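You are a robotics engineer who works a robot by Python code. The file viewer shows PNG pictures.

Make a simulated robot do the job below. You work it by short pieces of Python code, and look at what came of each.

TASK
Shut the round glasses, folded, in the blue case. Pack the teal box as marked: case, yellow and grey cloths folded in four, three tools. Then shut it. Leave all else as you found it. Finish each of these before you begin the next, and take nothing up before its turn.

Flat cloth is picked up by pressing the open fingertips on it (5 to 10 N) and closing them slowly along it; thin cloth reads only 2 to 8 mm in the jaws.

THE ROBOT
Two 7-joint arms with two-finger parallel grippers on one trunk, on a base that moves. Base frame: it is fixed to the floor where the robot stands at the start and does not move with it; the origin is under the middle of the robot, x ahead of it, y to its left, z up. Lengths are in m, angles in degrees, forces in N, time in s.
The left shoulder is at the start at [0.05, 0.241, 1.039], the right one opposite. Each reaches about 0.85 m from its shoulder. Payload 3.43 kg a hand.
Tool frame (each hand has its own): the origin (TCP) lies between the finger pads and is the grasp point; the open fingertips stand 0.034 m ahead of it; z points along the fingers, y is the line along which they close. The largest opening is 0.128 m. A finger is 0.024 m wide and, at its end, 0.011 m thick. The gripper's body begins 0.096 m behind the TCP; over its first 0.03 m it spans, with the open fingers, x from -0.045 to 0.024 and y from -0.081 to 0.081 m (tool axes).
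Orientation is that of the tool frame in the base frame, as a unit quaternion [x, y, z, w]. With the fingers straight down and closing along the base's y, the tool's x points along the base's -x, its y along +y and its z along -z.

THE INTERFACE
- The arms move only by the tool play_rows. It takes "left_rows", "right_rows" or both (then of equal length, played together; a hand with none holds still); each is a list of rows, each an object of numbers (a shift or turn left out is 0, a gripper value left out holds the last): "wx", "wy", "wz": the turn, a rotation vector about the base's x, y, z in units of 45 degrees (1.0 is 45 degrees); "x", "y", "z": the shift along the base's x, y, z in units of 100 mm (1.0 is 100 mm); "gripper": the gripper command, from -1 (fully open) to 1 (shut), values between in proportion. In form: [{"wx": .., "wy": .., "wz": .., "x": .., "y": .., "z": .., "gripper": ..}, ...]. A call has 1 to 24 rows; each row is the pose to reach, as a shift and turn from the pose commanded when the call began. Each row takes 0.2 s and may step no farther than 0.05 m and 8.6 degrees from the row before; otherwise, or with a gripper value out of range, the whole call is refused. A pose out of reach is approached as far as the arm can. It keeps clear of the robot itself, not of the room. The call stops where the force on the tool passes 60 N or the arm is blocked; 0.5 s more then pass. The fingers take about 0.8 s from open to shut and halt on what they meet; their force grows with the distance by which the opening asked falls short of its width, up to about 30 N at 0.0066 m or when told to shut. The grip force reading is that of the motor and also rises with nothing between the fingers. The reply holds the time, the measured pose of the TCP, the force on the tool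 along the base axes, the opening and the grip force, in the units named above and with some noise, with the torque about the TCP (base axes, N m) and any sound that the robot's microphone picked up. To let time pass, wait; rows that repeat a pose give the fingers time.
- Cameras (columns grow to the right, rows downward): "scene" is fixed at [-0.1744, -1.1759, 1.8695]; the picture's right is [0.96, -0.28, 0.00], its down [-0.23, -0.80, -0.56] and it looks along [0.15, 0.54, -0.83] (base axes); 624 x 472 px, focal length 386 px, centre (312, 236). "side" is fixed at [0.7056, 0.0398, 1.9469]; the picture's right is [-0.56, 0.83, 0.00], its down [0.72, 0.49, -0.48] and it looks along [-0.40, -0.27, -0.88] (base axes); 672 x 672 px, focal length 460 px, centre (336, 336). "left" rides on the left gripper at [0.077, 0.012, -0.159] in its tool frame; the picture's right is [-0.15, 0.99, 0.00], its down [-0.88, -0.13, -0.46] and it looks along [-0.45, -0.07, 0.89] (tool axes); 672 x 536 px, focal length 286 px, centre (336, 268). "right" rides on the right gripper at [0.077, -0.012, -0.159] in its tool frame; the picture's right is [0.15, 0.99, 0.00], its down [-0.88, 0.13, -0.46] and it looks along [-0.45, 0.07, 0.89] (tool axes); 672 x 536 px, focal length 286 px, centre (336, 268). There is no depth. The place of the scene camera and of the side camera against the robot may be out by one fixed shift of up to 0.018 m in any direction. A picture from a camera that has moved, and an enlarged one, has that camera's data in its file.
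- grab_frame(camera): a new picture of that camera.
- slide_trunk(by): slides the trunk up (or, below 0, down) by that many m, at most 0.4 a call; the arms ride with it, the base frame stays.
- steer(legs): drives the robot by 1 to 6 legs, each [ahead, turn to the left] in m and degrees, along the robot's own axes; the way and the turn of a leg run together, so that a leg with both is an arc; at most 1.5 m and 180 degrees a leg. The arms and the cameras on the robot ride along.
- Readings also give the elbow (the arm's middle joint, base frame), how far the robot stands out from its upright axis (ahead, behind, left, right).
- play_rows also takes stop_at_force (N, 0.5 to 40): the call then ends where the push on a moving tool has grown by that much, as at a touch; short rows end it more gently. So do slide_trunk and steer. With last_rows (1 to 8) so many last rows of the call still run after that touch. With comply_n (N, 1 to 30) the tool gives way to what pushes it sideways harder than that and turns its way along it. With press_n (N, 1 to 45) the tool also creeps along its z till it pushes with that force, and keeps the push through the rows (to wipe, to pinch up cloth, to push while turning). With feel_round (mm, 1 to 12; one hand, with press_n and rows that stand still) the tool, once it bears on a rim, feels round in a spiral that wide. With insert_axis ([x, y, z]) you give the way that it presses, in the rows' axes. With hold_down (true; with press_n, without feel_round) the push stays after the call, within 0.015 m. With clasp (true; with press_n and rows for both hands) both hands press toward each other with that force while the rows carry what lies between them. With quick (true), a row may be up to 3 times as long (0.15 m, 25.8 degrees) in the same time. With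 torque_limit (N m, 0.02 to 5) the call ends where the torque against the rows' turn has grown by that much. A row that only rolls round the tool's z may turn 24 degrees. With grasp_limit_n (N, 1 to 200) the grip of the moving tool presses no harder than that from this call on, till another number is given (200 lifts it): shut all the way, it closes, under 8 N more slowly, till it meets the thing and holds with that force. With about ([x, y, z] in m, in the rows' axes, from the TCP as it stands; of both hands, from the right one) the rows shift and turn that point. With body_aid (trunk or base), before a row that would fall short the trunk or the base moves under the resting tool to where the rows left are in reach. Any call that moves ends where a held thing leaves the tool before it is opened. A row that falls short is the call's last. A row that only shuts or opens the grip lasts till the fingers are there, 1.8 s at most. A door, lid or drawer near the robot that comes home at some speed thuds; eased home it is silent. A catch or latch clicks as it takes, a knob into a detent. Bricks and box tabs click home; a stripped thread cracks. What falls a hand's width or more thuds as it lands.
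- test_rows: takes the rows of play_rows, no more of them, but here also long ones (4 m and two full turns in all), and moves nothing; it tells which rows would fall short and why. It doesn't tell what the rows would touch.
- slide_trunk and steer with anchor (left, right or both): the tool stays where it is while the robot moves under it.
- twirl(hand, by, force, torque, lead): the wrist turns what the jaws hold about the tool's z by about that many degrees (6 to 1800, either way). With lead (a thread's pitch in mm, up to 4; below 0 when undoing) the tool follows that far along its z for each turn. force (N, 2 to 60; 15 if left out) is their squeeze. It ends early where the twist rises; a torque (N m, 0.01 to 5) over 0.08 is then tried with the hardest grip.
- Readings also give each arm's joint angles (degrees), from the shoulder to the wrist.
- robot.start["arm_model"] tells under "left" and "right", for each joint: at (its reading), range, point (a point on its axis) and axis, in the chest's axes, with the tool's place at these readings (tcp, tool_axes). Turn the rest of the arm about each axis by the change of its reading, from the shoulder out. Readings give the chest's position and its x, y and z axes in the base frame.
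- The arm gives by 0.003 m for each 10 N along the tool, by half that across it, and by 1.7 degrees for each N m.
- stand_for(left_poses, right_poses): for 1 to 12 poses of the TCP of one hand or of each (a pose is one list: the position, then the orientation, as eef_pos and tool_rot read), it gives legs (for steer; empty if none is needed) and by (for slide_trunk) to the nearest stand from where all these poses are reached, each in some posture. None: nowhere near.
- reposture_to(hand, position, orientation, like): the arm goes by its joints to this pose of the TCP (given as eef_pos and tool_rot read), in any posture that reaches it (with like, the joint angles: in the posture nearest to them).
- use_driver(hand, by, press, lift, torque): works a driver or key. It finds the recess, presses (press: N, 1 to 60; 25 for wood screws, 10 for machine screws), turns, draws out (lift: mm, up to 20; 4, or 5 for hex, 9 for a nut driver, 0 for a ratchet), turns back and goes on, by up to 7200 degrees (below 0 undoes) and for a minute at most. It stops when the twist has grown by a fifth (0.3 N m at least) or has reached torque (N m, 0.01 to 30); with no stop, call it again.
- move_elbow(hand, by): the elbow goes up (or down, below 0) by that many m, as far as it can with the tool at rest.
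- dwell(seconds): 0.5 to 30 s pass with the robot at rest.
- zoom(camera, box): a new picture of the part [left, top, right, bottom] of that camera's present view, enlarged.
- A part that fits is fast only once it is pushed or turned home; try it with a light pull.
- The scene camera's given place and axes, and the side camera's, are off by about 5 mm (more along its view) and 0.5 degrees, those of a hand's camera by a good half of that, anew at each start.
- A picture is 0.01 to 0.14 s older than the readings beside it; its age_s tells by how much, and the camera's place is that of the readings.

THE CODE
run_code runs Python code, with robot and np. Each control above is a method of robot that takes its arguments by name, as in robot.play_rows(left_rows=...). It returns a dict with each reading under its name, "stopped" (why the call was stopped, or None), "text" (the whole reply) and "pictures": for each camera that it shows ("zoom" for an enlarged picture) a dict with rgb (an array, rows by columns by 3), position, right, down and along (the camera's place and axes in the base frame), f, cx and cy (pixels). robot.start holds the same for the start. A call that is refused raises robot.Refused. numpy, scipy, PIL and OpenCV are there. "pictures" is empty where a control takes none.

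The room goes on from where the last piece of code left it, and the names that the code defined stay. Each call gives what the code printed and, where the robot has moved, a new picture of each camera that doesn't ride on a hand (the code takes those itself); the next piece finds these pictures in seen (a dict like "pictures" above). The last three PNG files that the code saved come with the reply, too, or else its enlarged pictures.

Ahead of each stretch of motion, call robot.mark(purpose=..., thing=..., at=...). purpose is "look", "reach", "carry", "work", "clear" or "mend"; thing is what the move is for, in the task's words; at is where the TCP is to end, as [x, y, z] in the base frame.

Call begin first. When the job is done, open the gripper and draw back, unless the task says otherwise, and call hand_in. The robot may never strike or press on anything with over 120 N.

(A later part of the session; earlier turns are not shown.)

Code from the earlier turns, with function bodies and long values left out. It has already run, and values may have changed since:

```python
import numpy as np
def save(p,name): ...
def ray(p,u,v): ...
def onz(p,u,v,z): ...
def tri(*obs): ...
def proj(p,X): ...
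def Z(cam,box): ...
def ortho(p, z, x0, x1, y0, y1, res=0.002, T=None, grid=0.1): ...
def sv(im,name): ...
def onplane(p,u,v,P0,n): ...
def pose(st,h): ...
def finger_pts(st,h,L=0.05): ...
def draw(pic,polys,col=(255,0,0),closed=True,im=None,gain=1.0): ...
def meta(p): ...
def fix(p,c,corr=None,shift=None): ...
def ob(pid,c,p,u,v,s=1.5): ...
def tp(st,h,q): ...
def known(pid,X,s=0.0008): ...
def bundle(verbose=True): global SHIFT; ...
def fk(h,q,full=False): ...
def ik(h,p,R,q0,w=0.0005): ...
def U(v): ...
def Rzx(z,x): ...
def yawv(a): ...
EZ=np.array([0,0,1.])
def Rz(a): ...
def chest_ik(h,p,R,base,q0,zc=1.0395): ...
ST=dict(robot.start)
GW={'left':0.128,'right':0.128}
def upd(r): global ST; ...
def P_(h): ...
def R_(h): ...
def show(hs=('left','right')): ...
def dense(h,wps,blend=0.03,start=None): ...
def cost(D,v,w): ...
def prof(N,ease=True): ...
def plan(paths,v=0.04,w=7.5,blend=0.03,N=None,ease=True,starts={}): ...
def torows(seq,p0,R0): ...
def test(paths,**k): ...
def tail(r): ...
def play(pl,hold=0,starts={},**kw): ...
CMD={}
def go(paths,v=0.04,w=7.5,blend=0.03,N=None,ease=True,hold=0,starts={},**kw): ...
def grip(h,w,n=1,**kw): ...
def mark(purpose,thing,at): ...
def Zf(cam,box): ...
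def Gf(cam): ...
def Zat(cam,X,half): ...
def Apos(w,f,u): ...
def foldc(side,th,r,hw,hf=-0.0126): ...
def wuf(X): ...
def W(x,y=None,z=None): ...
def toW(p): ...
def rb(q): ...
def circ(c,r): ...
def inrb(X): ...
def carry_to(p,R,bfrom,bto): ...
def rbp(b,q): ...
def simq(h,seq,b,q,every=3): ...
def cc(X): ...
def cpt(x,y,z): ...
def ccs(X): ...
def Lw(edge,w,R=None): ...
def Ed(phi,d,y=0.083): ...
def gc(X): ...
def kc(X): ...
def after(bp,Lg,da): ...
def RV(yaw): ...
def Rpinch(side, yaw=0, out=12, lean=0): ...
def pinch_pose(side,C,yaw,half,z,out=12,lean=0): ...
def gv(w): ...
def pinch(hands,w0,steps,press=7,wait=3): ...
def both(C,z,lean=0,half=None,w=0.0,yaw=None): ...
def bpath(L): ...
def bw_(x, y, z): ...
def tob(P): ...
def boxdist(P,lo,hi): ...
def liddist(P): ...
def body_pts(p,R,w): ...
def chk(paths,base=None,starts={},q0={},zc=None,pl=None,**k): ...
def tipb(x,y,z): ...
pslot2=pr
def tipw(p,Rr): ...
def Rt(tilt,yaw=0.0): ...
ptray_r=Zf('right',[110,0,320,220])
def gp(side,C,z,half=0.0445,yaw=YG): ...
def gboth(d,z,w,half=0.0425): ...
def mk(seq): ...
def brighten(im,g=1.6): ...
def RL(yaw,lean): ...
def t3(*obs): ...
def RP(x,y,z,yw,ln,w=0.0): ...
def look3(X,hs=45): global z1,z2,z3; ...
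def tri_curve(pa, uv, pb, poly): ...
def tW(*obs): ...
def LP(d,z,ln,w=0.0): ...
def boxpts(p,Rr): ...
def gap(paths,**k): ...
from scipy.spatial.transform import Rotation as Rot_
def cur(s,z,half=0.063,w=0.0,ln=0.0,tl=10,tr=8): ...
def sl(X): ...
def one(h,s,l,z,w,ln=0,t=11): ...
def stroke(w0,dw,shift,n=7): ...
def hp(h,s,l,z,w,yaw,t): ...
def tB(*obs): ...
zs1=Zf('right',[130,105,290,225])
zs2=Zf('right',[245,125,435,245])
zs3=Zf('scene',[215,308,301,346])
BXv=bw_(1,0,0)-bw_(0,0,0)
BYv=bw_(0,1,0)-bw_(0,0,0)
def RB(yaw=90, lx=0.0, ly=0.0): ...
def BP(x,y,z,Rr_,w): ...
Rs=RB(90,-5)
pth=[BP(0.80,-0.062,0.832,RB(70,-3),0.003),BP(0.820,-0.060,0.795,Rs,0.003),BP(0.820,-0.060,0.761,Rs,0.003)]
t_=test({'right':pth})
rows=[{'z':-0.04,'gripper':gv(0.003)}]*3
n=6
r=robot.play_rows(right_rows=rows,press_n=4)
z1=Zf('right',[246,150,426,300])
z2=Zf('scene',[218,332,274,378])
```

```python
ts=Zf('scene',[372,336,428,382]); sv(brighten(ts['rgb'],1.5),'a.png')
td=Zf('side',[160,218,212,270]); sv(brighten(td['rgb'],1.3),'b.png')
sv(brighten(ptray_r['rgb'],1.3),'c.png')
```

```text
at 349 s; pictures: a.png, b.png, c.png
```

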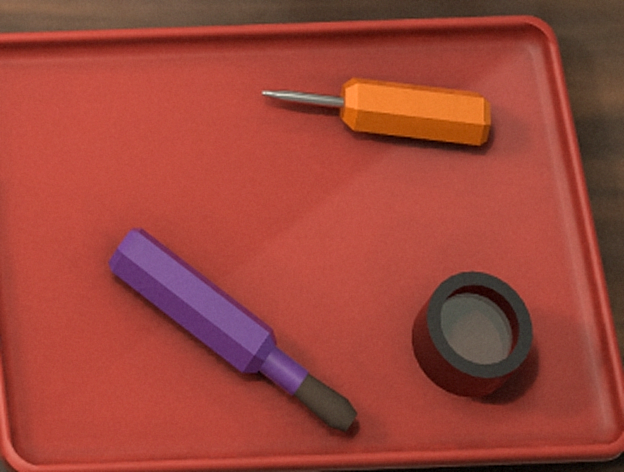

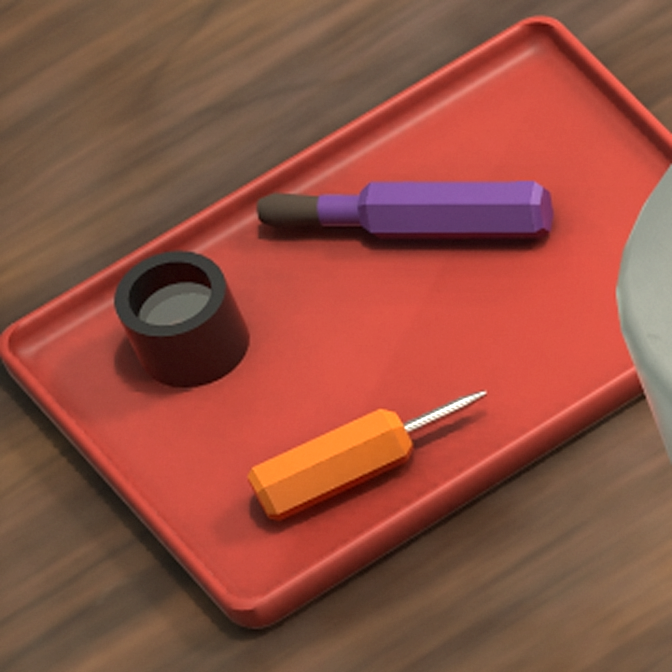

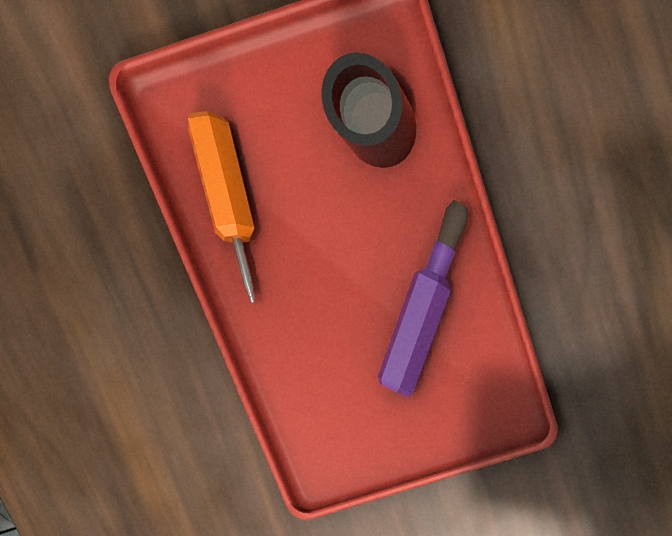

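```python
pr_=ptray_r
T={}
for n_,o in [('sd tip',((ts,262,93),(td,487,393),(pr_,252,302))),('sd neck',((ts,343,102),(td,406,429),(pr_,237,238))),('sd end',((ts,491,121),(td,259,497))),
             ('br tip',((ts,353,423),(td,257,210),(pr_,459,202))),('br ferrule end',((ts,300,384),(td,319,210),(pr_,447,246))),('br end',((ts,122,245),(td,544,212),(pr_,396,387))),
             ('loupe top',((ts,480,324),(td,170,294),(pr_,363,99))),('lens',((ts,476,329),(pr_,366,105))),
             ('tray c1',((ts,545,22),(td,240,612),(pr_,114,72)))]:
    X,e=tri(*o); T[n_]=toW(X); print(n_,np.round(toW(X),4),np.round(e,4))
def width(pic,a,b,z): return round(float(np.linalg.norm(onz(pic,*a,z)-onz(pic,*b,z))),4)
print('loupe dia',width(ts,(427,324),(533,324),T['loupe top'][2]),width(td,(115,300),(225,288),T['loupe top'][2]),width(pr_,(322,95),(403,103),T['loupe top'][2]))
print('sd w',width(pr_,(202,175),(242,170),0.759),'br w',width(pr_,(397,325),(433,340),0.759),width(ts,(195,270),(172,307),0.759))
print('tray floor guess: loupe bottom front',[np.round(toW(onz(td,192,386,zz)),4) for zz in (0.750,0.753)])
print('--- slots')
for n_,o in [('sd rear L',((zs1,109,188),(zs3,563,277))),('sd rear R',((zs1,461,243),(zs3,402,263))),('br rear L',((zs2,47,187),(zs3,365,259))),('br rear R',((zs2,378,239),(zs3,175,242))),
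             ('lo rear L',((zs2,437,219),(zs3,141,256))),('lo rear R',((zs2,564,239),(zs3,66,249))),('insert L',((zs1,35,69),(zs3,577,322))),('insert R',((zs2,630,195),(zs3,29,273))),
             ('sd floor front L',((zs1,133,284),(zs3,566,236))),('sd floor front R',((zs1,460,332),(zs3,408,222))),('br floor front L',((zs2,48,262),(zs3,370,218))),('br floor front R',((zs2,366,309),(zs3,183,202))),
             ('lo floor front L',((zs2,415,344),(zs3,154,184))),('lo floor front R',((zs2,530,360),(zs3,85,179)))]:
    X,e=tri(*o); print(n_,np.round(tob(X),4),np.round(e,4))
```

```text
sd tip [0.8315 0.3734 0.7601] [0.0002 0.     0.0002]
sd neck [0.8352 0.3954 0.7604] [0.0001 0.0002 0.0002]
sd end [0.8416 0.4353 0.7602] [0.0007 0.0007]
br tip [0.9215 0.3841 0.7608] [0.0005 0.0004 0.0004]
br ferrule end [0.9113 0.3717 0.7601] [0.0006 0.0007 0.0002]
br end [0.8728 0.3287 0.7595] [0.0007 0.0003 0.0006]
loupe top [0.9005 0.4191 0.7734] [0.0002 0.0001 0.0001]
lens [0.9005 0.4187 0.7698] [0.0002 0.0002]
tray c1 [0.8145 0.4573 0.7589] [0.0008 0.0002 0.0006]
loupe dia 0.0284 0.0275 0.0281
sd w 0.0152 br w 0.0149 0.0124
tray floor guess: loupe bottom front [array([0.8927, 0.426 , 0.75  ]), array([0.89  , 0.4266, 0.753 ])]
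--- slots
sd rear L [0.7653 0.0801 0.7824] [0.0008 0.0008]
sd rear R [0.7649 0.0156 0.7814] [0.0007 0.0007]
br rear L [0.7648 0.0008 0.7819] [0.0006 0.0006]
br rear R [ 0.7644 -0.0758  0.7812] [0.0006 0.0006]
lo rear L [ 0.7702 -0.0889  0.7779] [0.0005 0.0005]
lo rear R [ 0.7699 -0.1197  0.777 ] [0.0004 0.0004]
insert L [0.784  0.088  0.7863] [0.001 0.001]
insert R [ 0.7819 -0.1315  0.7798] [0.0004 0.0004]
sd floor front L [0.7478 0.079  0.7804] [0.0007 0.0007]
sd floor front R [0.7484 0.0156 0.7826] [0.0006 0.0006]
br floor front L [0.7481 0.0001 0.7824] [0.0005 0.0005]
br floor front R [ 0.7484 -0.0754  0.7834] [0.0005 0.0005]
lo floor front L [ 0.7416 -0.0887  0.7824] [0.0005 0.0005]
lo floor front R [ 0.7403 -0.1184  0.7774] [0.0002 0.0002]
at 349 s; pictures: none, as the robot has not moved
```

```python
print('cam',np.round(tob(np.array(zs1['position'])),4))
for zt in (0.779,0.783):
    print('top',zt,[np.round(tob(onz(zs1,*uv,zt))[:2],4).tolist() for uv in [(109,188),(120,285),(461,243),(460,336)]])
for zf in (0.770,0.774,0.778):
    print('floor',zf,[np.round(tob(onz(zs1,*uv,zf))[:2],4).tolist() for uv in [(123,192),(133,283),(460,331)]])
print('wall inner corner',np.round(tob(onz(zs2,585,444,0.804)),4),'outer',np.round(tob(onz(zs2,598,459,0.804)),4),'side inner',np.round(tob(onz(zs2,660,160,0.804)),4))
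print('wall inner corner L',np.round(tob(onz(zs1,22,395,0.804)),4),'outer',np.round(tob(onz(zs1,8,409,0.804)),4))
for zt in (0.775,0.779,0.783): print(zt,'insert front corners',np.round(tob(onz(zs2,570,420,zt)),4),np.round(tob(onz(zs1,79,373,zt)),4),'rear',np.round(tob(onz(zs2,630,195,zt)),4),np.round(tob(onz(zs1,35,69,zt)),4))
# stored oblique views
def crop(pic,box,k=6):
    import cv2
    im=pic['rgb'][box[1]:box[3],box[0]:box[2]]
    return cv2.resize(im,None,fx=k,fy=k,interpolation=cv2.INTER_CUBIC)
sv(crop(pslot2,[300,255,510,335],4),'a.png')
zz=Zf('right',[130,130,280,330]); sv(zz['rgb'],'b.png')
pr=Gf('right'); sv(pr['rgb'],'c.png')
```

```text
cam [ 0.8015 -0.0563  1.025 ]
top 0.779 [[0.764, 0.0824], [0.7463, 0.0826], [0.7639, 0.0166], [0.7463, 0.0169]]
top 0.783 [[0.7646, 0.0801], [0.7472, 0.0803], [0.7645, 0.0155], [0.7472, 0.0157]]
floor 0.77 [[0.7623, 0.0848], [0.745, 0.085], [0.7453, 0.0196]]
floor 0.774 [[0.7629, 0.0826], [0.7459, 0.0828], [0.7462, 0.0184]]
floor 0.778 [[0.7635, 0.0804], [0.7468, 0.0806], [0.747, 0.0172]]
wall inner corner [ 0.7294 -0.1289  0.804 ] outer [ 0.7263 -0.1329  0.804 ] side inner [ 0.7914 -0.1278  0.804 ]
wall inner corner L [0.7294 0.0887 0.804 ] outer [0.7264 0.0917 0.804 ]
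0.775 insert front corners [ 0.7258 -0.1329  0.775 ] [0.7264 0.0954 0.775 ] rear [ 0.7816 -0.1325  0.775 ] [0.7822 0.0954 0.775 ]
0.779 insert front corners [ 0.727  -0.1316  0.779 ] [0.7276 0.093  0.779 ] rear [ 0.7819 -0.1313  0.779 ] [0.7825 0.093  0.779 ]
0.783 insert front corners [ 0.7282 -0.1304  0.783 ] [0.7288 0.0906 0.783 ] rear [ 0.7822 -0.1301  0.783 ] [0.7828 0.0905 0.783 ]
at 349 s; pictures: a.png, b.png, c.png
```

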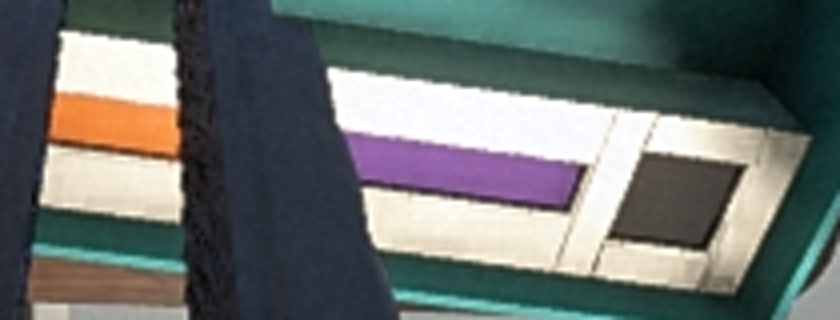

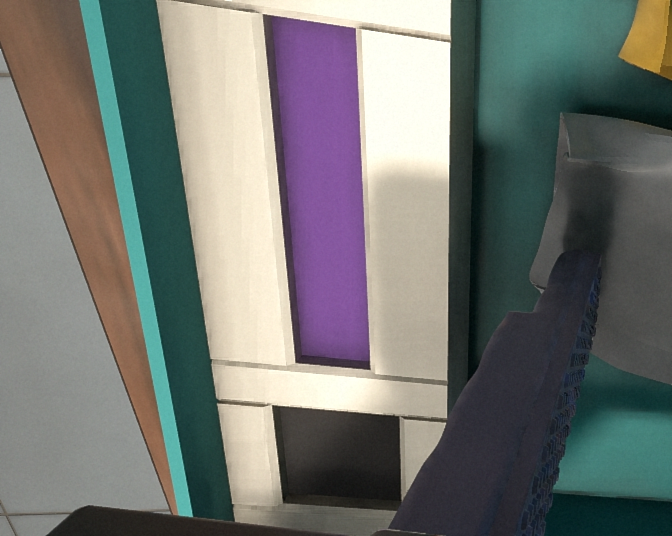

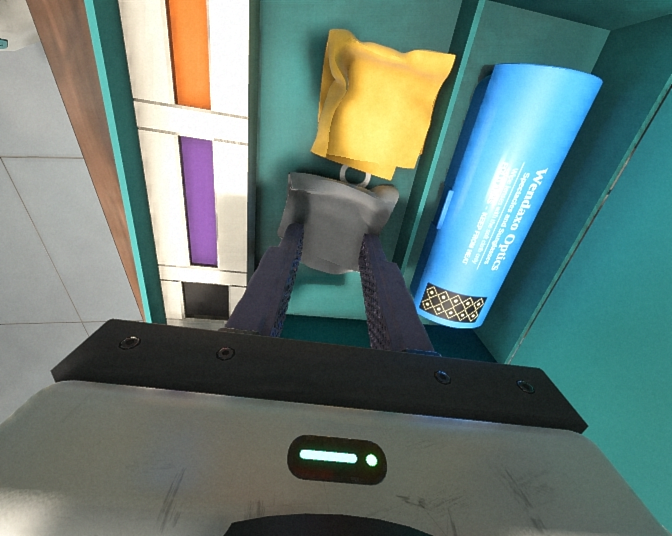

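```python
for n_,o in [('br rear L',((zs2,47,187),(zz,357,28))),('br front L',((zs2,44,263),(zz,264,14))),('br rear R',((zs2,378,239),(zz,371,368))),('br front R',((zs2,366,311),(zz,295,362))),('br floor front R',((zs2,364,307),(zz,302,355))),
             ('lo rear L',((zs2,437,219),(zz,399,417))),('lo front L',((zs2,413,345),(zz,273,406))),('lo front R',((zs2,532,362),(zz,282,502))),('lo floor front R',((zs2,528,358),(zz,288,494))),
             ('sd rear R',((zs1,461,243),(pr,211,109))),('sd front R',((zs1,460,336),(pr,174,104)))]:
    X,e=tri(*o); print(n_,np.round(tob(X),4),np.round(e,4))
ZI=0.785
print([np.round(tob(onz(zs1,*uv,ZI))[:2],4).tolist() for uv in [(109,188),(120,285),(461,243),(460,336)]])
print([np.round(tob(onz(zs2,*uv,ZI))[:2],4).tolist() for uv in [(47,187),(44,263),(378,239),(366,311),(437,219),(413,345),(564,239),(532,362)]])
```

```text
br rear L [0.7655 0.     0.7847] [0.0009 0.0009]
br front L [0.7487 0.0001 0.7851] [0.0009 0.0009]
br rear R [ 0.7654 -0.0753  0.7846] [0.0009 0.0009]
br front R [ 0.7486 -0.0752  0.7851] [0.0006 0.0006]
br floor front R [ 0.7489 -0.0749  0.7819] [0.0008 0.0008]
lo rear L [ 0.7718 -0.0876  0.7858] [0.0009 0.0009]
lo front L [ 0.7424 -0.0878  0.7852] [0.0008 0.0008]
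lo front R [ 0.7422 -0.117   0.785 ] [0.0005 0.0005]
lo floor front R [ 0.7425 -0.1166  0.7821] [0.0006 0.0006]
sd rear R [0.7656 0.0145 0.7851] [0.0008 0.0008]
sd front R [0.7488 0.0141 0.7867] [0.0009 0.0009]
[[0.7649, 0.079], [0.7476, 0.0792], [0.7648, 0.0149], [0.7476, 0.0151]]
[[0.7647, 0.0003], [0.7479, 0.0006], [0.7646, -0.075], [0.748, -0.075], [0.7709, -0.0875], [0.7416, -0.0876], [0.7709, -0.1172], [0.7418, -0.1169]]
at 349 s; pictures: none, as the robot has not moved
```

```python
CMD['right']=(P_('right')-0.0008*EZ,Rs)
ax=(T['sd end']-T['sd tip'])[:2]; Lsd=np.linalg.norm(ax); ax/=Lsd; yaw_sd=np.degrees(np.arctan2(ax[1],ax[0]))
gsd=T['sd end'][:2]-0.0205*ax; print(Lsd,yaw_sd,gsd)
print('rim',[np.round(toW(onz(ts,*uv,zz_)),4) for uv,zz_ in [((420,24),0.759),((420,45),0.7535)]])
Rg=RV(yaw_sd)
pth=[BP(0.839,-0.058,0.80,Rs,0.042),BP(0.835,-0.02,0.832,RB(90,-3),0.035),(W(0.845,0.16,0.835+0.034),RV(82),0.022),(W(gsd[0]+0.001,gsd[1]-0.012,0.805+0.034),Rg,0.021),(W(gsd[0]+0.0005,gsd[1],0.778+0.034),Rg,0.021)]
chk({'right':pth}); print(min(gap({'right':pth},v=0.04)))
mark('reach','orange screwdriver',W(gsd[0],gsd[1],0.757+0.034))
r=go({'right':pth},v=0.038,w=6,blend=0.02)
show(['right']); print(np.round(toW(tp(ST,'right',[0,0,0.034])),4))
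z1=Zf('right',[276,180,396,300]); sv(brighten(z1['rgb'],1.2),'a.png')
z2=Zf('scene',[215,330,295,385]); sv(brighten(z2['rgb'],1.5),'b.png')
```

```text
0.06275095716711403 80.67194111958882 [0.8383 0.4151]
rim [array([0.8132, 0.4213, 0.759 ]), array([0.8175, 0.4218, 0.7535])]
right {'wall': 0.37, 'back': 0.364, 'lid': 0.097, 'box': 0.096, 'lim': 20.655, 'err': 0.0} joint 6 end q [ 98.  -2. -99.  77. -80.  83.   7.] elbow [0.81 0.12 1.08]
0.085
>> None ["right joints allow a turn about the tool's z of: [170.0, -180.0]", 'stops so far: 2']
t 352.1 stopped None base [0.1556, -0.4696, -94.8] chest z 1.0409
right [0.2001, -0.9145, 0.8108] z [-0.009 -0.004 -1.   ] x [ 0.922 -0.388 -0.007] w 0.023 gf 0.1 F [-0.6, -0.4, -1.4] q [97.7, -2.6, -98.6, 76.8, -80.8, 83.6, 6.4]
[0.8391 0.4151 0.7768]
at 352 s; pictures: scene, side, a.png, b.png
```

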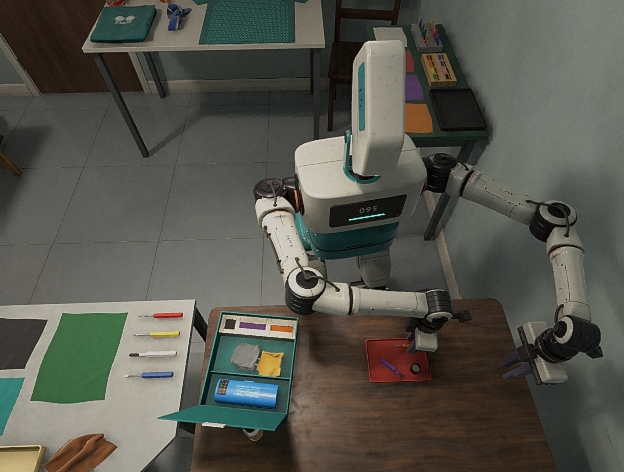

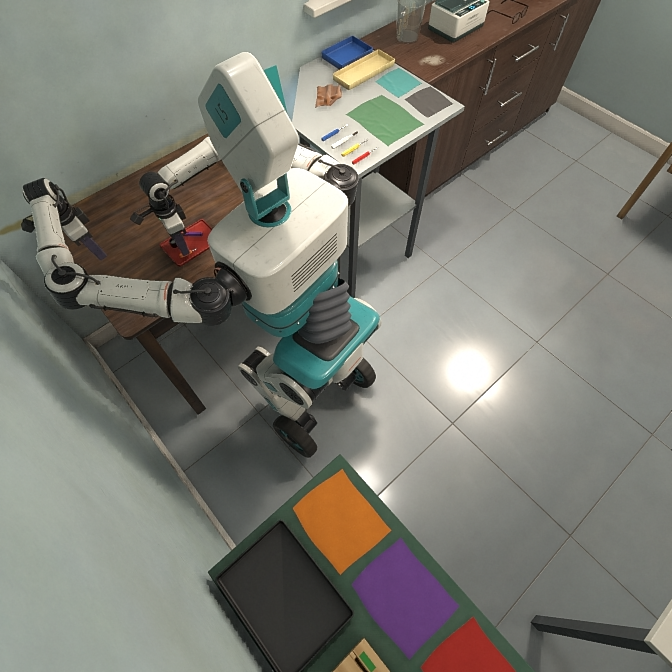

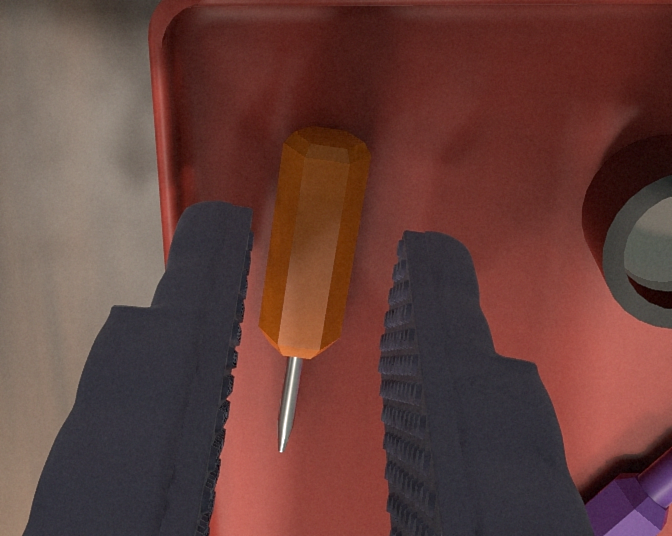

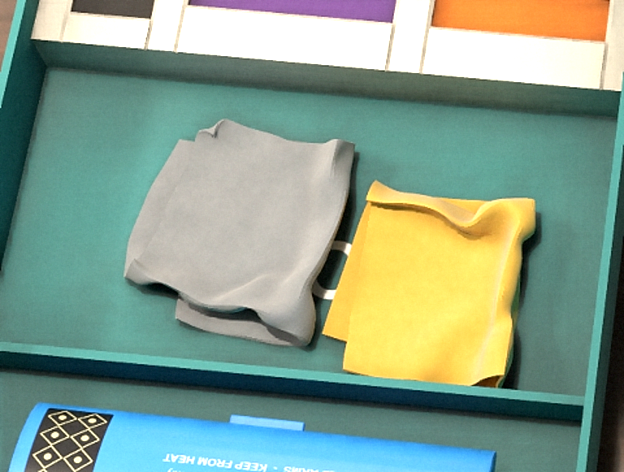

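```python
pts={n_:toW(onz(z1,*uv,zz_)) for n_,uv,zz_ in [('tip',(281,452),0.760),('neck',(295,358),0.760),('L1',(282,150),0.760),('R1',(371,156),0.760),('L2',(259,327),0.760),('R2',(341,334),0.760),('rim',(157,150),0.759)]}
for k_,v_ in pts.items(): print(k_,np.round(v_,4))
c1=(pts['L1']+pts['R1'])/2; c2=(pts['L2']+pts['R2'])/2; cm=(c1+c2)/2
print('centre',np.round(cm,4),'yaw',np.degrees(np.arctan2(*(c1-pts['tip'])[1::-1])),'w',np.linalg.norm(pts['L1']-pts['R1']),np.linalg.norm(pts['L2']-pts['R2']))
```

```text
tip [0.8313 0.3722 0.76  ]
neck [0.8343 0.3922 0.76  ]
L1 [0.8329 0.4316 0.76  ]
R1 [0.8481 0.4304 0.76  ]
L2 [0.8279 0.3985 0.76  ]
R2 [0.8428 0.397  0.76  ]
rim [0.8115 0.4314 0.759 ]
centre [0.8379 0.4144 0.76  ] yaw 81.09826051960864 w 0.015192219230430848 0.015005098173866454
at 352 s; pictures: none, as the robot has not moved
```

```python
CMD['right']=(P_('right'),Rg)
pg=W(0.8383,0.4146,0.757+0.034)
r=go({'right':[(pg,Rg,0.0195)]},v=0.012,w=5)
show(['right']); print(np.round(toW(tp(ST,'right',[0,0,0.034])),4))
r=grip('right',0.0,2)
show(['right']); print(np.round(toW(tp(ST,'right',[0,0,0.034])),4))
z1=Zf('right',[276,180,396,300]); sv(brighten(z1['rgb'],1.2),'a.png')
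td2=Zf('side',[165,230,205,270]); sv(brighten(td2['rgb'],1.3),'b.png')
```

```text
>> None ["right joints allow a turn about the tool's z of: [170.0, -180.0]", 'stops so far: 2']
t 352.9 stopped None base [0.1556, -0.4697, -94.8] chest z 1.0409
right [0.1993, -0.9139, 0.7918] z [-0.002 -0.008 -1.   ] x [ 0.918 -0.398  0.002] w 0.0198 gf 0.0 F [0.2, -0.7, 0.3] q [95.9, -2.1, -99.8, 77.6, -82.4, 81.4, 7.4]
[0.8388 0.4145 0.7578]
>> None ["right joints allow a turn about the tool's z of: [170.0, -180.0]", 'stops so far: 2']
t 353.9 stopped None base [0.1556, -0.4697, -94.8] chest z 1.0409
right [0.1994, -0.9139, 0.7915] z [ 0.002 -0.    -1.   ] x [ 0.916 -0.401  0.002] w 0.0134 gf 29.9 F [0.4, -1.0, 0.4] q [95.8, -2.2, -99.8, 77.3, -82.1, 81.5, 7.4]
[0.8385 0.4146 0.7575]
at 354 s; pictures: scene, side, a.png, b.png
```

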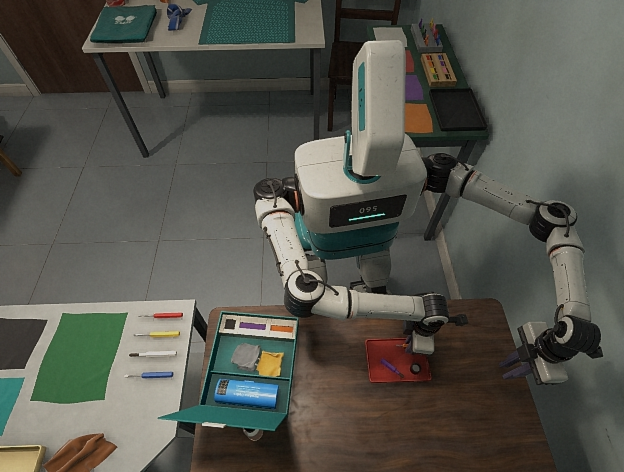

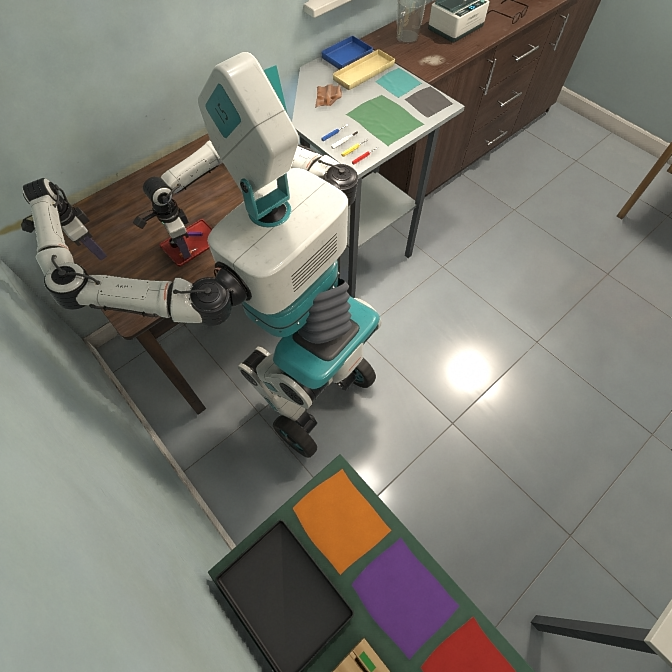

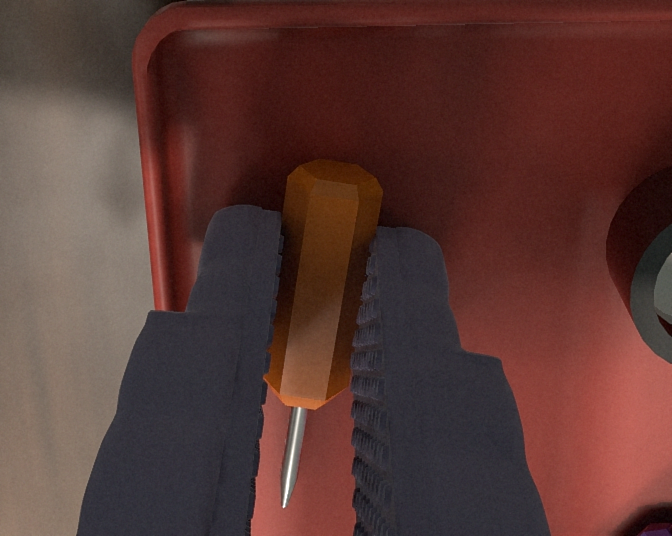

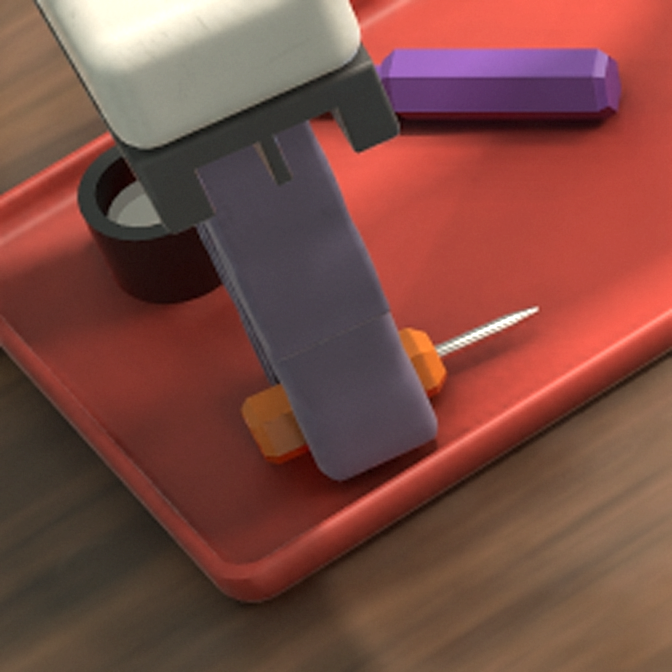

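```python
tip=tp(ST,'right',[0,0,0.034]); Rr=R_('right')
def intool(X): return np.round(R_('right').inv().apply(X-tp(ST,'right',[0,0,0.034])),4)
a_=intool(onz(z1,285,507,0.760)); b_=intool((onz(z1,287,178,0.760)+onz(z1,382,190,0.760))/2); n_=intool(onz(z1,300,408,0.760)); print(a_,b_,n_)
sd_tip=a_; off=float(a_[0])+Lsd/2; print('centre offset along x',off)
XS=0.7567
Rz=RB(90)
ysd=0.0469-off
pth=[(W(0.836,0.405,0.80+0.034),Rg,0.0),(W(0.80,0.20,0.832+0.034),RV(82),0.0),BP(XS+0.002,ysd+0.025,0.828,Rz,0.0),BP(XS,ysd,0.812,Rz,0.0),BP(XS,ysd,0.797,Rz,0.0)]
chk({'right':pth}); t_=test({'right':pth}); assert 'every row is in reach' in t_['text']
mark('carry','orange screwdriver',BP(XS,ysd,0.7855,Rz,0)[0])
r=go({'right':pth},v=0.032,w=6,blend=0.012)
show(['right']); print(np.round(tob(tp(ST,'right',[0,0,0.034])),4))
z1=Zf('right',[266,170,406,320]); sv(z1['rgb'],'a.png')
z2=Zf('scene',[258,308,306,344]); sv(brighten(z2['rgb'],1.2),'b.png')
```

```text
[-0.0434  0.0001 -0.0026] [ 0.0168  0.0001 -0.0025] [-0.0233  0.0001 -0.0025]
centre offset along x -0.012024521416442988
Traceback (most recent call last):
  File "code211", line 10, in <module>
    chk({'right':pth}); t_=test({'right':pth}); assert 'every row is in reach' in t_['text']
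    ~~~^^^^^^^^^^^^^^^
  File "code105", line 23, in chk
    q,e,a,el=chest_ik(h,p,R,base,q,zc); P=Rz(base[2]).apply(fk(h,q,True)[2])+[base[0],base[1],zc]
             ~~~~~~~~^^^^^^^^^^^^^^^^^
  File "code14", line 9, in chest_ik
    Rb=Rz(base[2]); pl=Rb.inv().apply(np.array(p)-[base[0],base[1],zc]); q,e,a=ik(h,pl,(Rb.inv()*R).as_matrix(),q0)
TypeError: 'scipy.spatial.transform._rotation.Rotation' object is not callable
at 354 s; pictures: none, as the robot has not moved
```

```python
Rsl=RB(90)
def Rz(deg): return Rot_.from_euler('z',deg,degrees=True)
chk({'right':[(P_('right')+0.001*EZ,R_('right'),0.0)]}); print(ST['right_joint angles'],np.round(toW(ST['right_elbow']),2))
pth=[(W(0.836,0.405,0.80+0.034),Rg,0.0),(W(0.80,0.20,0.832+0.034),RV(82),0.0),BP(XS+0.002,ysd+0.025,0.828,Rsl,0.0),BP(XS,ysd,0.812,Rsl,0.0),BP(XS,ysd,0.797,Rsl,0.0)]
chk({'right':pth}); t_=test({'right':pth}); assert 'every row is in reach' in t_['text']
mark('carry','orange screwdriver',BP(XS,ysd,0.7855,Rsl,0)[0])
r=go({'right':pth},v=0.032,w=6,blend=0.012)
show(['right']); print(np.round(tob(tp(ST,'right',[0,0,0.034])),4))
z1=Zf('right',[266,170,406,320]); sv(z1['rgb'],'a.png')
z2=Zf('scene',[258,308,306,344]); sv(brighten(z2['rgb'],1.2),'b.png')
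```

```text
right {'wall': 0.371, 'back': 0.37, 'lid': 0.213, 'box': 0.206, 'lim': 20.198, 'err': 0.0} joint 2 end q [  96.   -3. -100.   76.  -82.   82.    7.] elbow [0.8  0.12 1.07]
[95.8, -2.2, -99.8, 77.3, -82.1, 81.5, 7.4] [0.81 0.12 1.07]
right {'wall': 0.376, 'back': 0.371, 'lid': 0.169, 'box': 0.12, 'lim': 10.355, 'err': 0.0} joint 4 end q [104.  69. -99. 134. -84.  89.  -9.] elbow [ 0.68 -0.22  1.07]
test 11 rows: every row is in reach
>> None ["right joints allow a turn about the tool's z of: [180.0, -160.0]", 'stops so far: 2']
t 357.2 stopped None base [0.1556, -0.4697, -94.8] chest z 1.0399
right [-0.1308, -0.7721, 0.8308] z [ 0.002 -0.    -1.   ] x [ 0.934 -0.358  0.002] w 0.0134 gf 30.3 F [0.7, -1.6, 0.2] q [104.7, 69.5, -100.0, 134.1, -83.7, 89.1, -9.5]
[0.7569 0.0589 0.7968]
at 357 s; pictures: scene, side, a.png, b.png
```

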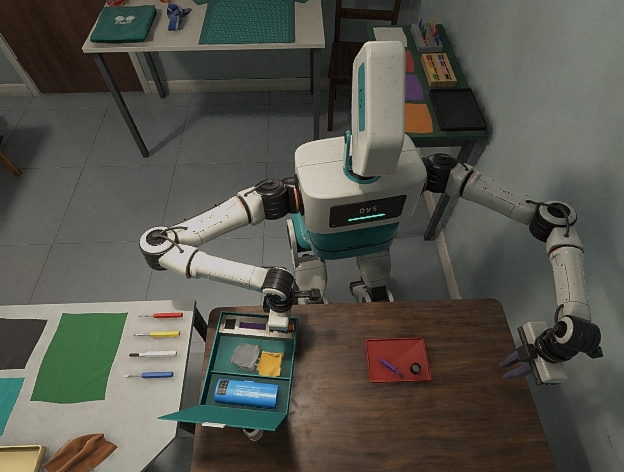

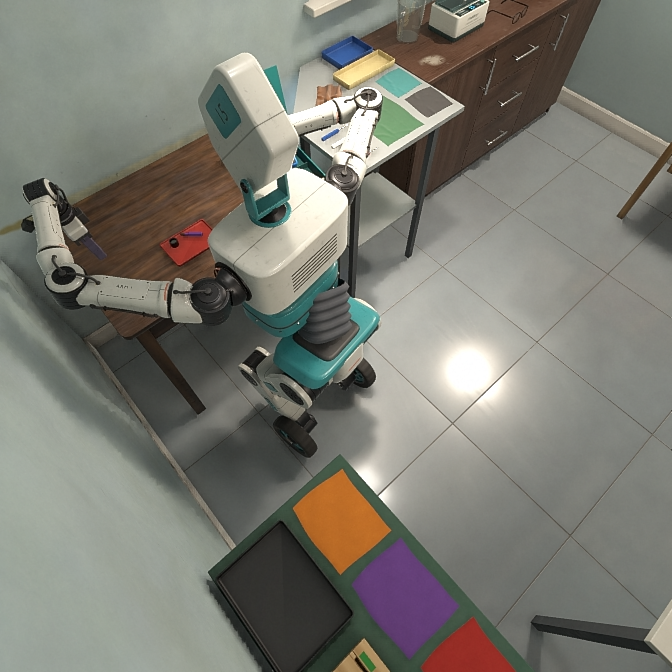

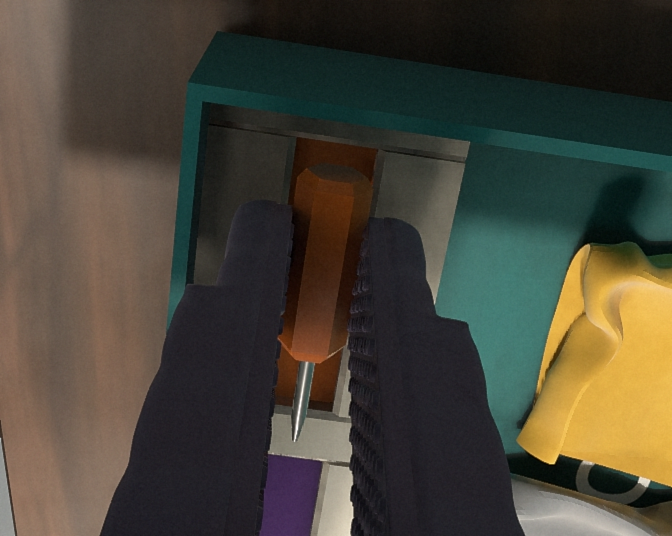

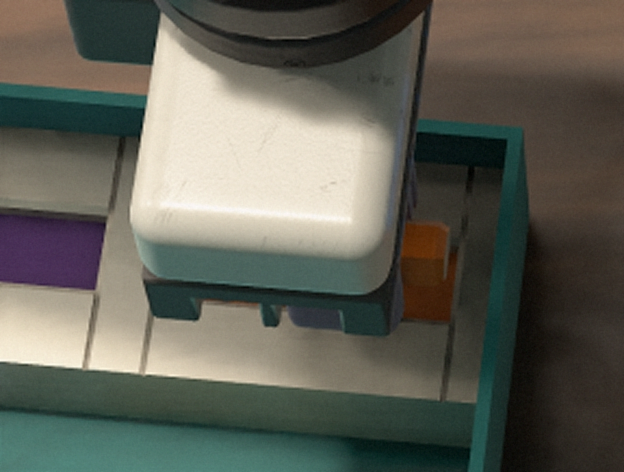

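```python
zt=tob(tp(ST,'right',[0,0,0.034]))[2]
print([np.round(tob(onz(z1,*uv,0.785)),4) for uv in [(296,137),(378,149),(332,411),(276,404)]])
print('tip',np.round(tob(onz(z1,295,441,zt+0.0025)),4),'corners',np.round(tob(onz(z1,297,178,zt+0.0025)),4),np.round(tob(onz(z1,374,188,zt+0.0025)),4))
print('tip in tool',intool(onz(z1,295,441,zt+0.0025)))
print('scene end',tB((z1,335,177),(z2,447,250)))
```

```text
[array([0.7483, 0.0797, 0.785 ]), array([0.7655, 0.0797, 0.785 ]), array([0.7653, 0.0161, 0.785 ]), array([0.752, 0.016, 0.785])]
tip [0.7571 0.0155 0.7993] corners [0.7496 0.0756 0.7993] [0.7648 0.0758 0.7993]
tip in tool [-0.0433  0.0001 -0.0026]
scene end (array([0.7569, 0.0786, 0.8032]), array([0.0006, 0.0006]))
at 357 s; pictures: none, as the robot has not moved
```

```python
CMD['right']=(P_('right'),Rsl)
r=go({'right':[BP(XS,ysd+0.001,0.7835,Rsl,0.0)]},v=0.004,w=5,ease=False,stop_at_force=6)
print(r['stopped'],r.get('heard'))
show(['right']); print(np.round(tob(tp(ST,'right',[0,0,0.034])),4))
z1=Zf('right',[266,170,406,320]); sv(brighten(z1['rgb'],1.4),'a.png')
z2=Zf('scene',[258,308,306,344]); sv(brighten(z2['rgb'],1.2),'b.png')
```

```text
>> None ["right joints allow a turn about the tool's z of: [180.0, -160.0]", 'stops so far: 2']
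None None
t 358.4 stopped None base [0.1556, -0.4697, -94.8] chest z 1.0399
right [-0.1299, -0.7726, 0.8181] z [ 0.002 -0.002 -1.   ] x [ 0.934 -0.358  0.002] w 0.0134 gf 30.2 F [0.7, -0.8, 1.0] q [102.9, 69.3, -100.9, 134.3, -86.0, 87.6, -9.2]
[0.7571 0.0599 0.7841]
at 358 s; pictures: scene, side, a.png, b.png
```

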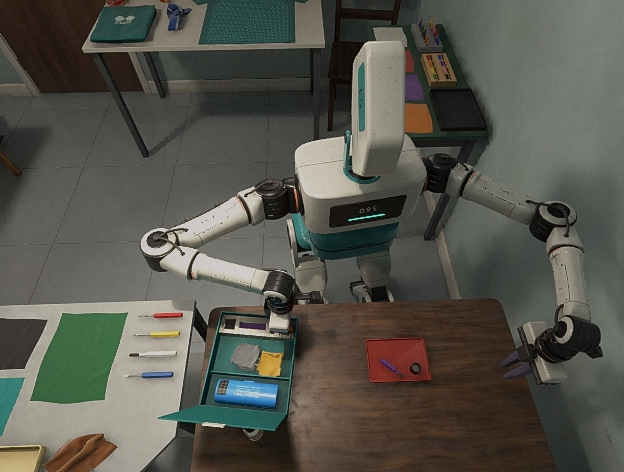

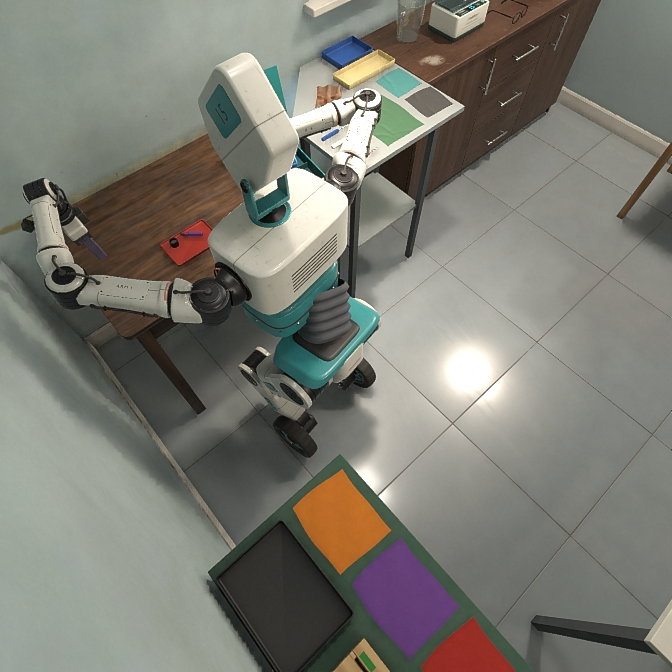

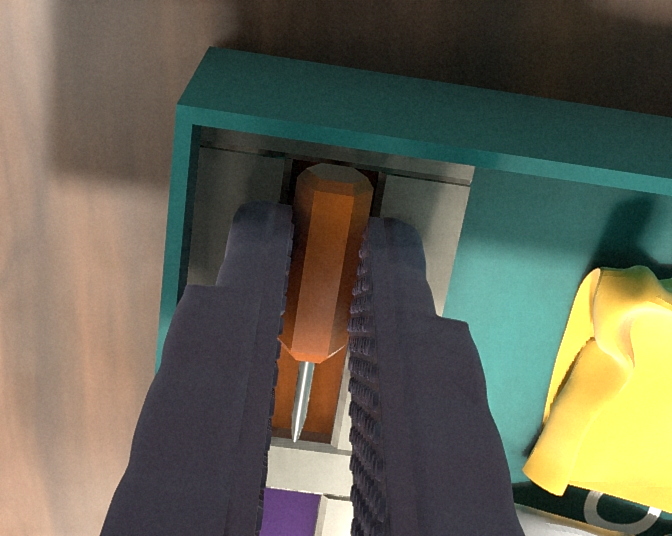

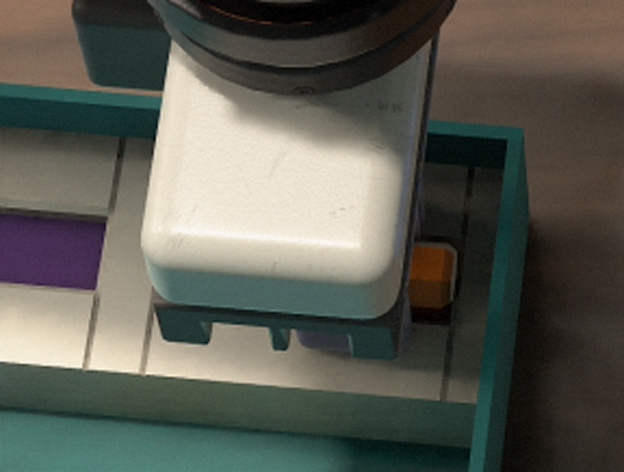

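```python
axb=(T['br tip']-T['br end'])[:2]; Lbr=np.linalg.norm(axb); axb/=Lbr; yaw_br=np.degrees(np.arctan2(axb[1],axb[0]))
gbr=T['br end'][:2]+0.027*axb; print(Lbr,yaw_br,gbr)
Rg=RV(yaw_br)
mark('clear','orange screwdriver',BP(XS,ysd,0.815,Rsl,0)[0])
r=grip('right',0.020,2)
show(['right'])
z1=Zf('right',[266,170,406,320]); sv(brighten(z1['rgb'],1.4),'c.png')
pth=[BP(XS+0.0005,ysd+0.001,0.806,Rsl,0.020),BP(XS+0.012,ysd+0.02,0.83,Rsl,0.020),(W(0.84,0.22,0.825+0.034),RV(65),0.022),(W(gbr[0]-0.004,gbr[1]-0.008,0.80+0.034),Rg,0.023),(W(gbr[0],gbr[1],0.778+0.034),Rg,0.023)]
chk({'right':pth})
mark('reach','purple brush',W(gbr[0],gbr[1],0.757+0.034))
r=go({'right':pth},v=0.032,w=6,blend=0.012)
show(['right']); print(np.round(toW(tp(ST,'right',[0,0,0.034])),4))
z1=Zf('right',[266,140,406,290]); sv(brighten(z1['rgb'],1.2),'a.png')
z2=Zf('scene',[258,308,306,344]); sv(brighten(z2['rgb'],1.2),'b.png')
```

```text
0.0737108764654796 48.72149571160244 [0.8907 0.349 ]
>> None ["right joints allow a turn about the tool's z of: [180.0, -160.0]", 'stops so far: 2']
t 359.4 stopped None base [0.1556, -0.4697, -94.8] chest z 1.0399
right [-0.1299, -0.7726, 0.8181] z [ 0.002 -0.002 -1.   ] x [ 0.934 -0.358  0.002] w 0.0195 gf 0.1 F [0.8, -0.8, 0.2] q [102.9, 69.3, -100.9, 134.3, -86.0, 87.6, -9.2]
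right {'wall': 0.454, 'back': 0.326, 'lid': 0.159, 'box': 0.129, 'lim': 11.083, 'err': 0.0} joint 4 end q [  98.    8. -100.   79.  -80.   83.   30.] elbow [0.81 0.06 1.08]
>> None ["right joints allow a turn about the tool's z of: [160.0, -200.0]", 'stops so far: 2']
t 362.3 stopped None base [0.1556, -0.4697, -94.8] chest z 1.0408
right [0.123, -0.9485, 0.8115] z [-0.005  0.003 -1.   ] x [ 0.57  -0.822 -0.005] w 0.0224 gf 0.1 F [1.2, -1.0, 0.3] q [98.3, 8.5, -100.2, 79.5, -80.2, 83.1, 30.3]
[0.8905 0.3486 0.7775]
at 362 s; pictures: scene, side, c.png, a.png, b.png
```

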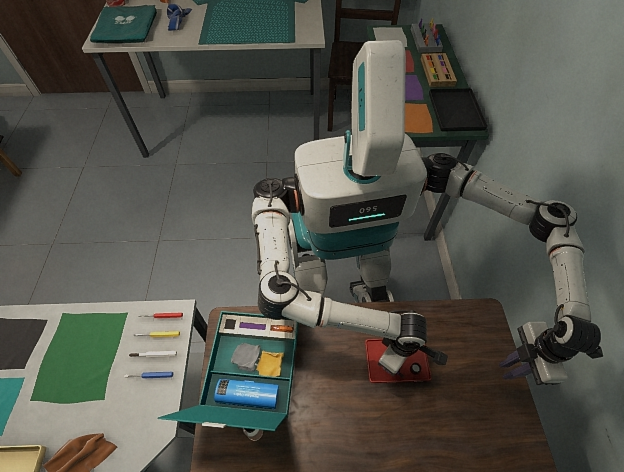

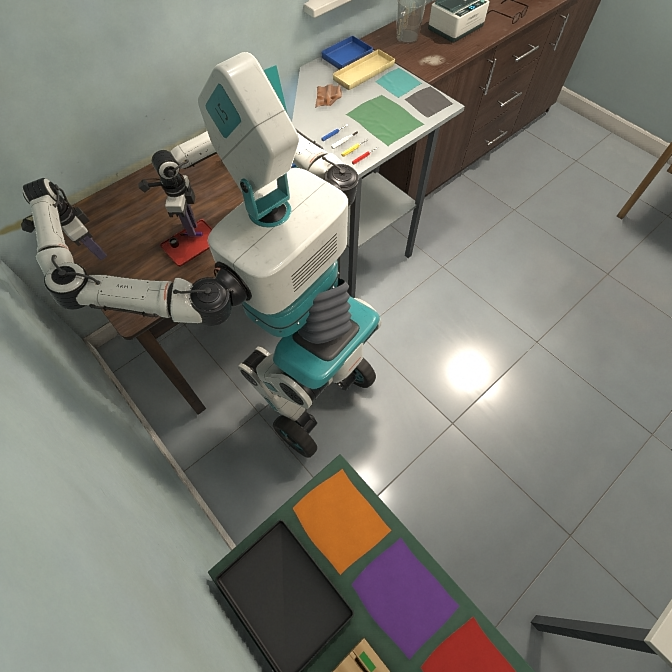

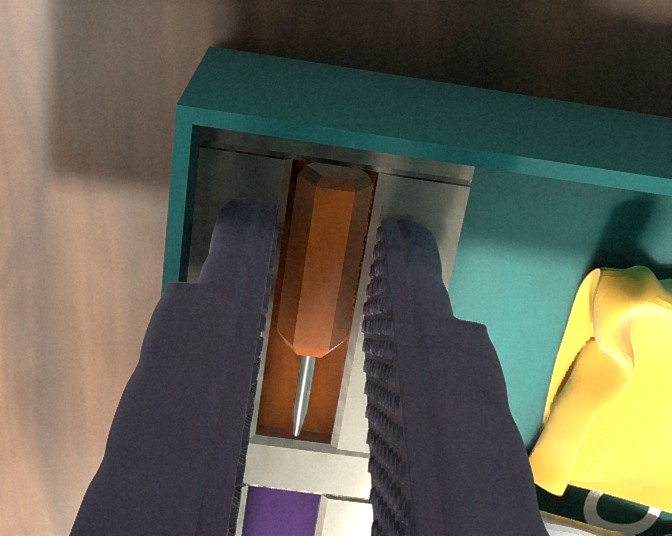

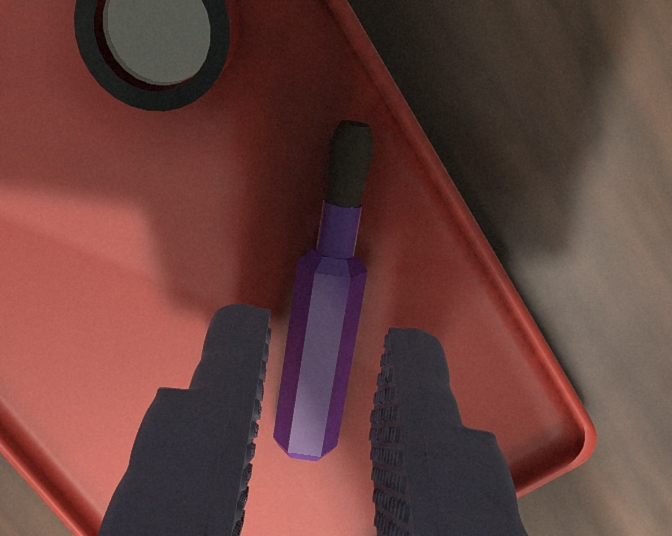

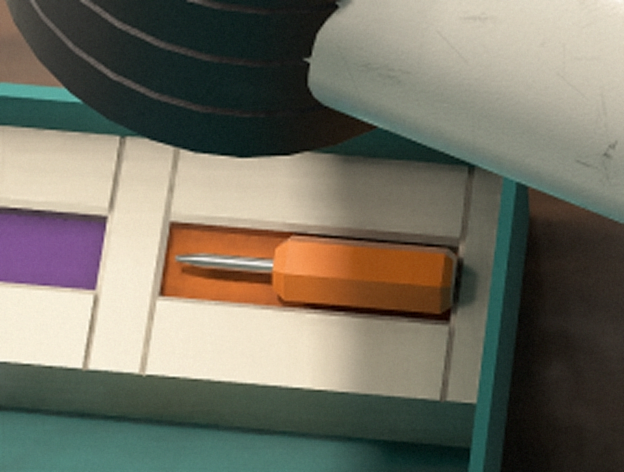

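```python
P4=[toW(onz(z1,*uv,0.760)) for uv in [(298,263),(367,270),(274,438),(338,444)]]
tipb_=toW(onz(z1,354,122,0.760)); 
c1=(P4[0]+P4[1])/2; c2=(P4[2]+P4[3])/2
d=(tipb_-c2)[:2]; d/=np.linalg.norm(d); yaw_br=np.degrees(np.arctan2(d[1],d[0]))
print(np.round(c1,4),np.round(c2,4),np.round(tipb_,4),yaw_br,np.linalg.norm(P4[0]-P4[1]))
g=c2[:2]+0.0245*d; print(g,gbr)
assert np.linalg.norm(g-gbr)<0.004
CMD['right']=(P_('right'),Rg)
Rg=RV(yaw_br)
r=go({'right':[(W(g[0],g[1],0.7568+0.034),Rg,0.0224)]},v=0.012,w=5)
r=grip('right',0.0,2)
show(['right']); print(np.round(toW(tp(ST,'right',[0,0,0.034])),4))
z1=Zf('right',[266,140,406,290]); sv(brighten(z1['rgb'],1.2),'a.png')
td2=Zf('side',[172,212,216,256]); sv(brighten(td2['rgb'],1.3),'b.png')
```

```text
[0.9006 0.3607 0.76  ] [0.8729 0.3291 0.76  ] [0.9204 0.3833 0.76  ] 48.829408537794386 0.014813408621751187
[0.889  0.3475] [0.8907 0.349 ]
>> None ["right joints allow a turn about the tool's z of: [140.0, -200.0]", 'stops so far: 2']
>> None ["right joints allow a turn about the tool's z of: [140.0, -200.0]", 'stops so far: 2']
t 364.2 stopped None base [0.1556, -0.4697, -94.8] chest z 1.0407
right [0.1224, -0.9462, 0.791] z [ 0.007  0.001 -1.   ] x [ 0.57  -0.822  0.003] w 0.0134 gf 30.1 F [1.0, -0.8, -0.6] q [96.4, 9.1, -101.2, 80.8, -81.9, 80.7, 31.0]
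[0.8884 0.3479 0.757 ]
at 364 s; pictures: scene, side, a.png, b.png
```

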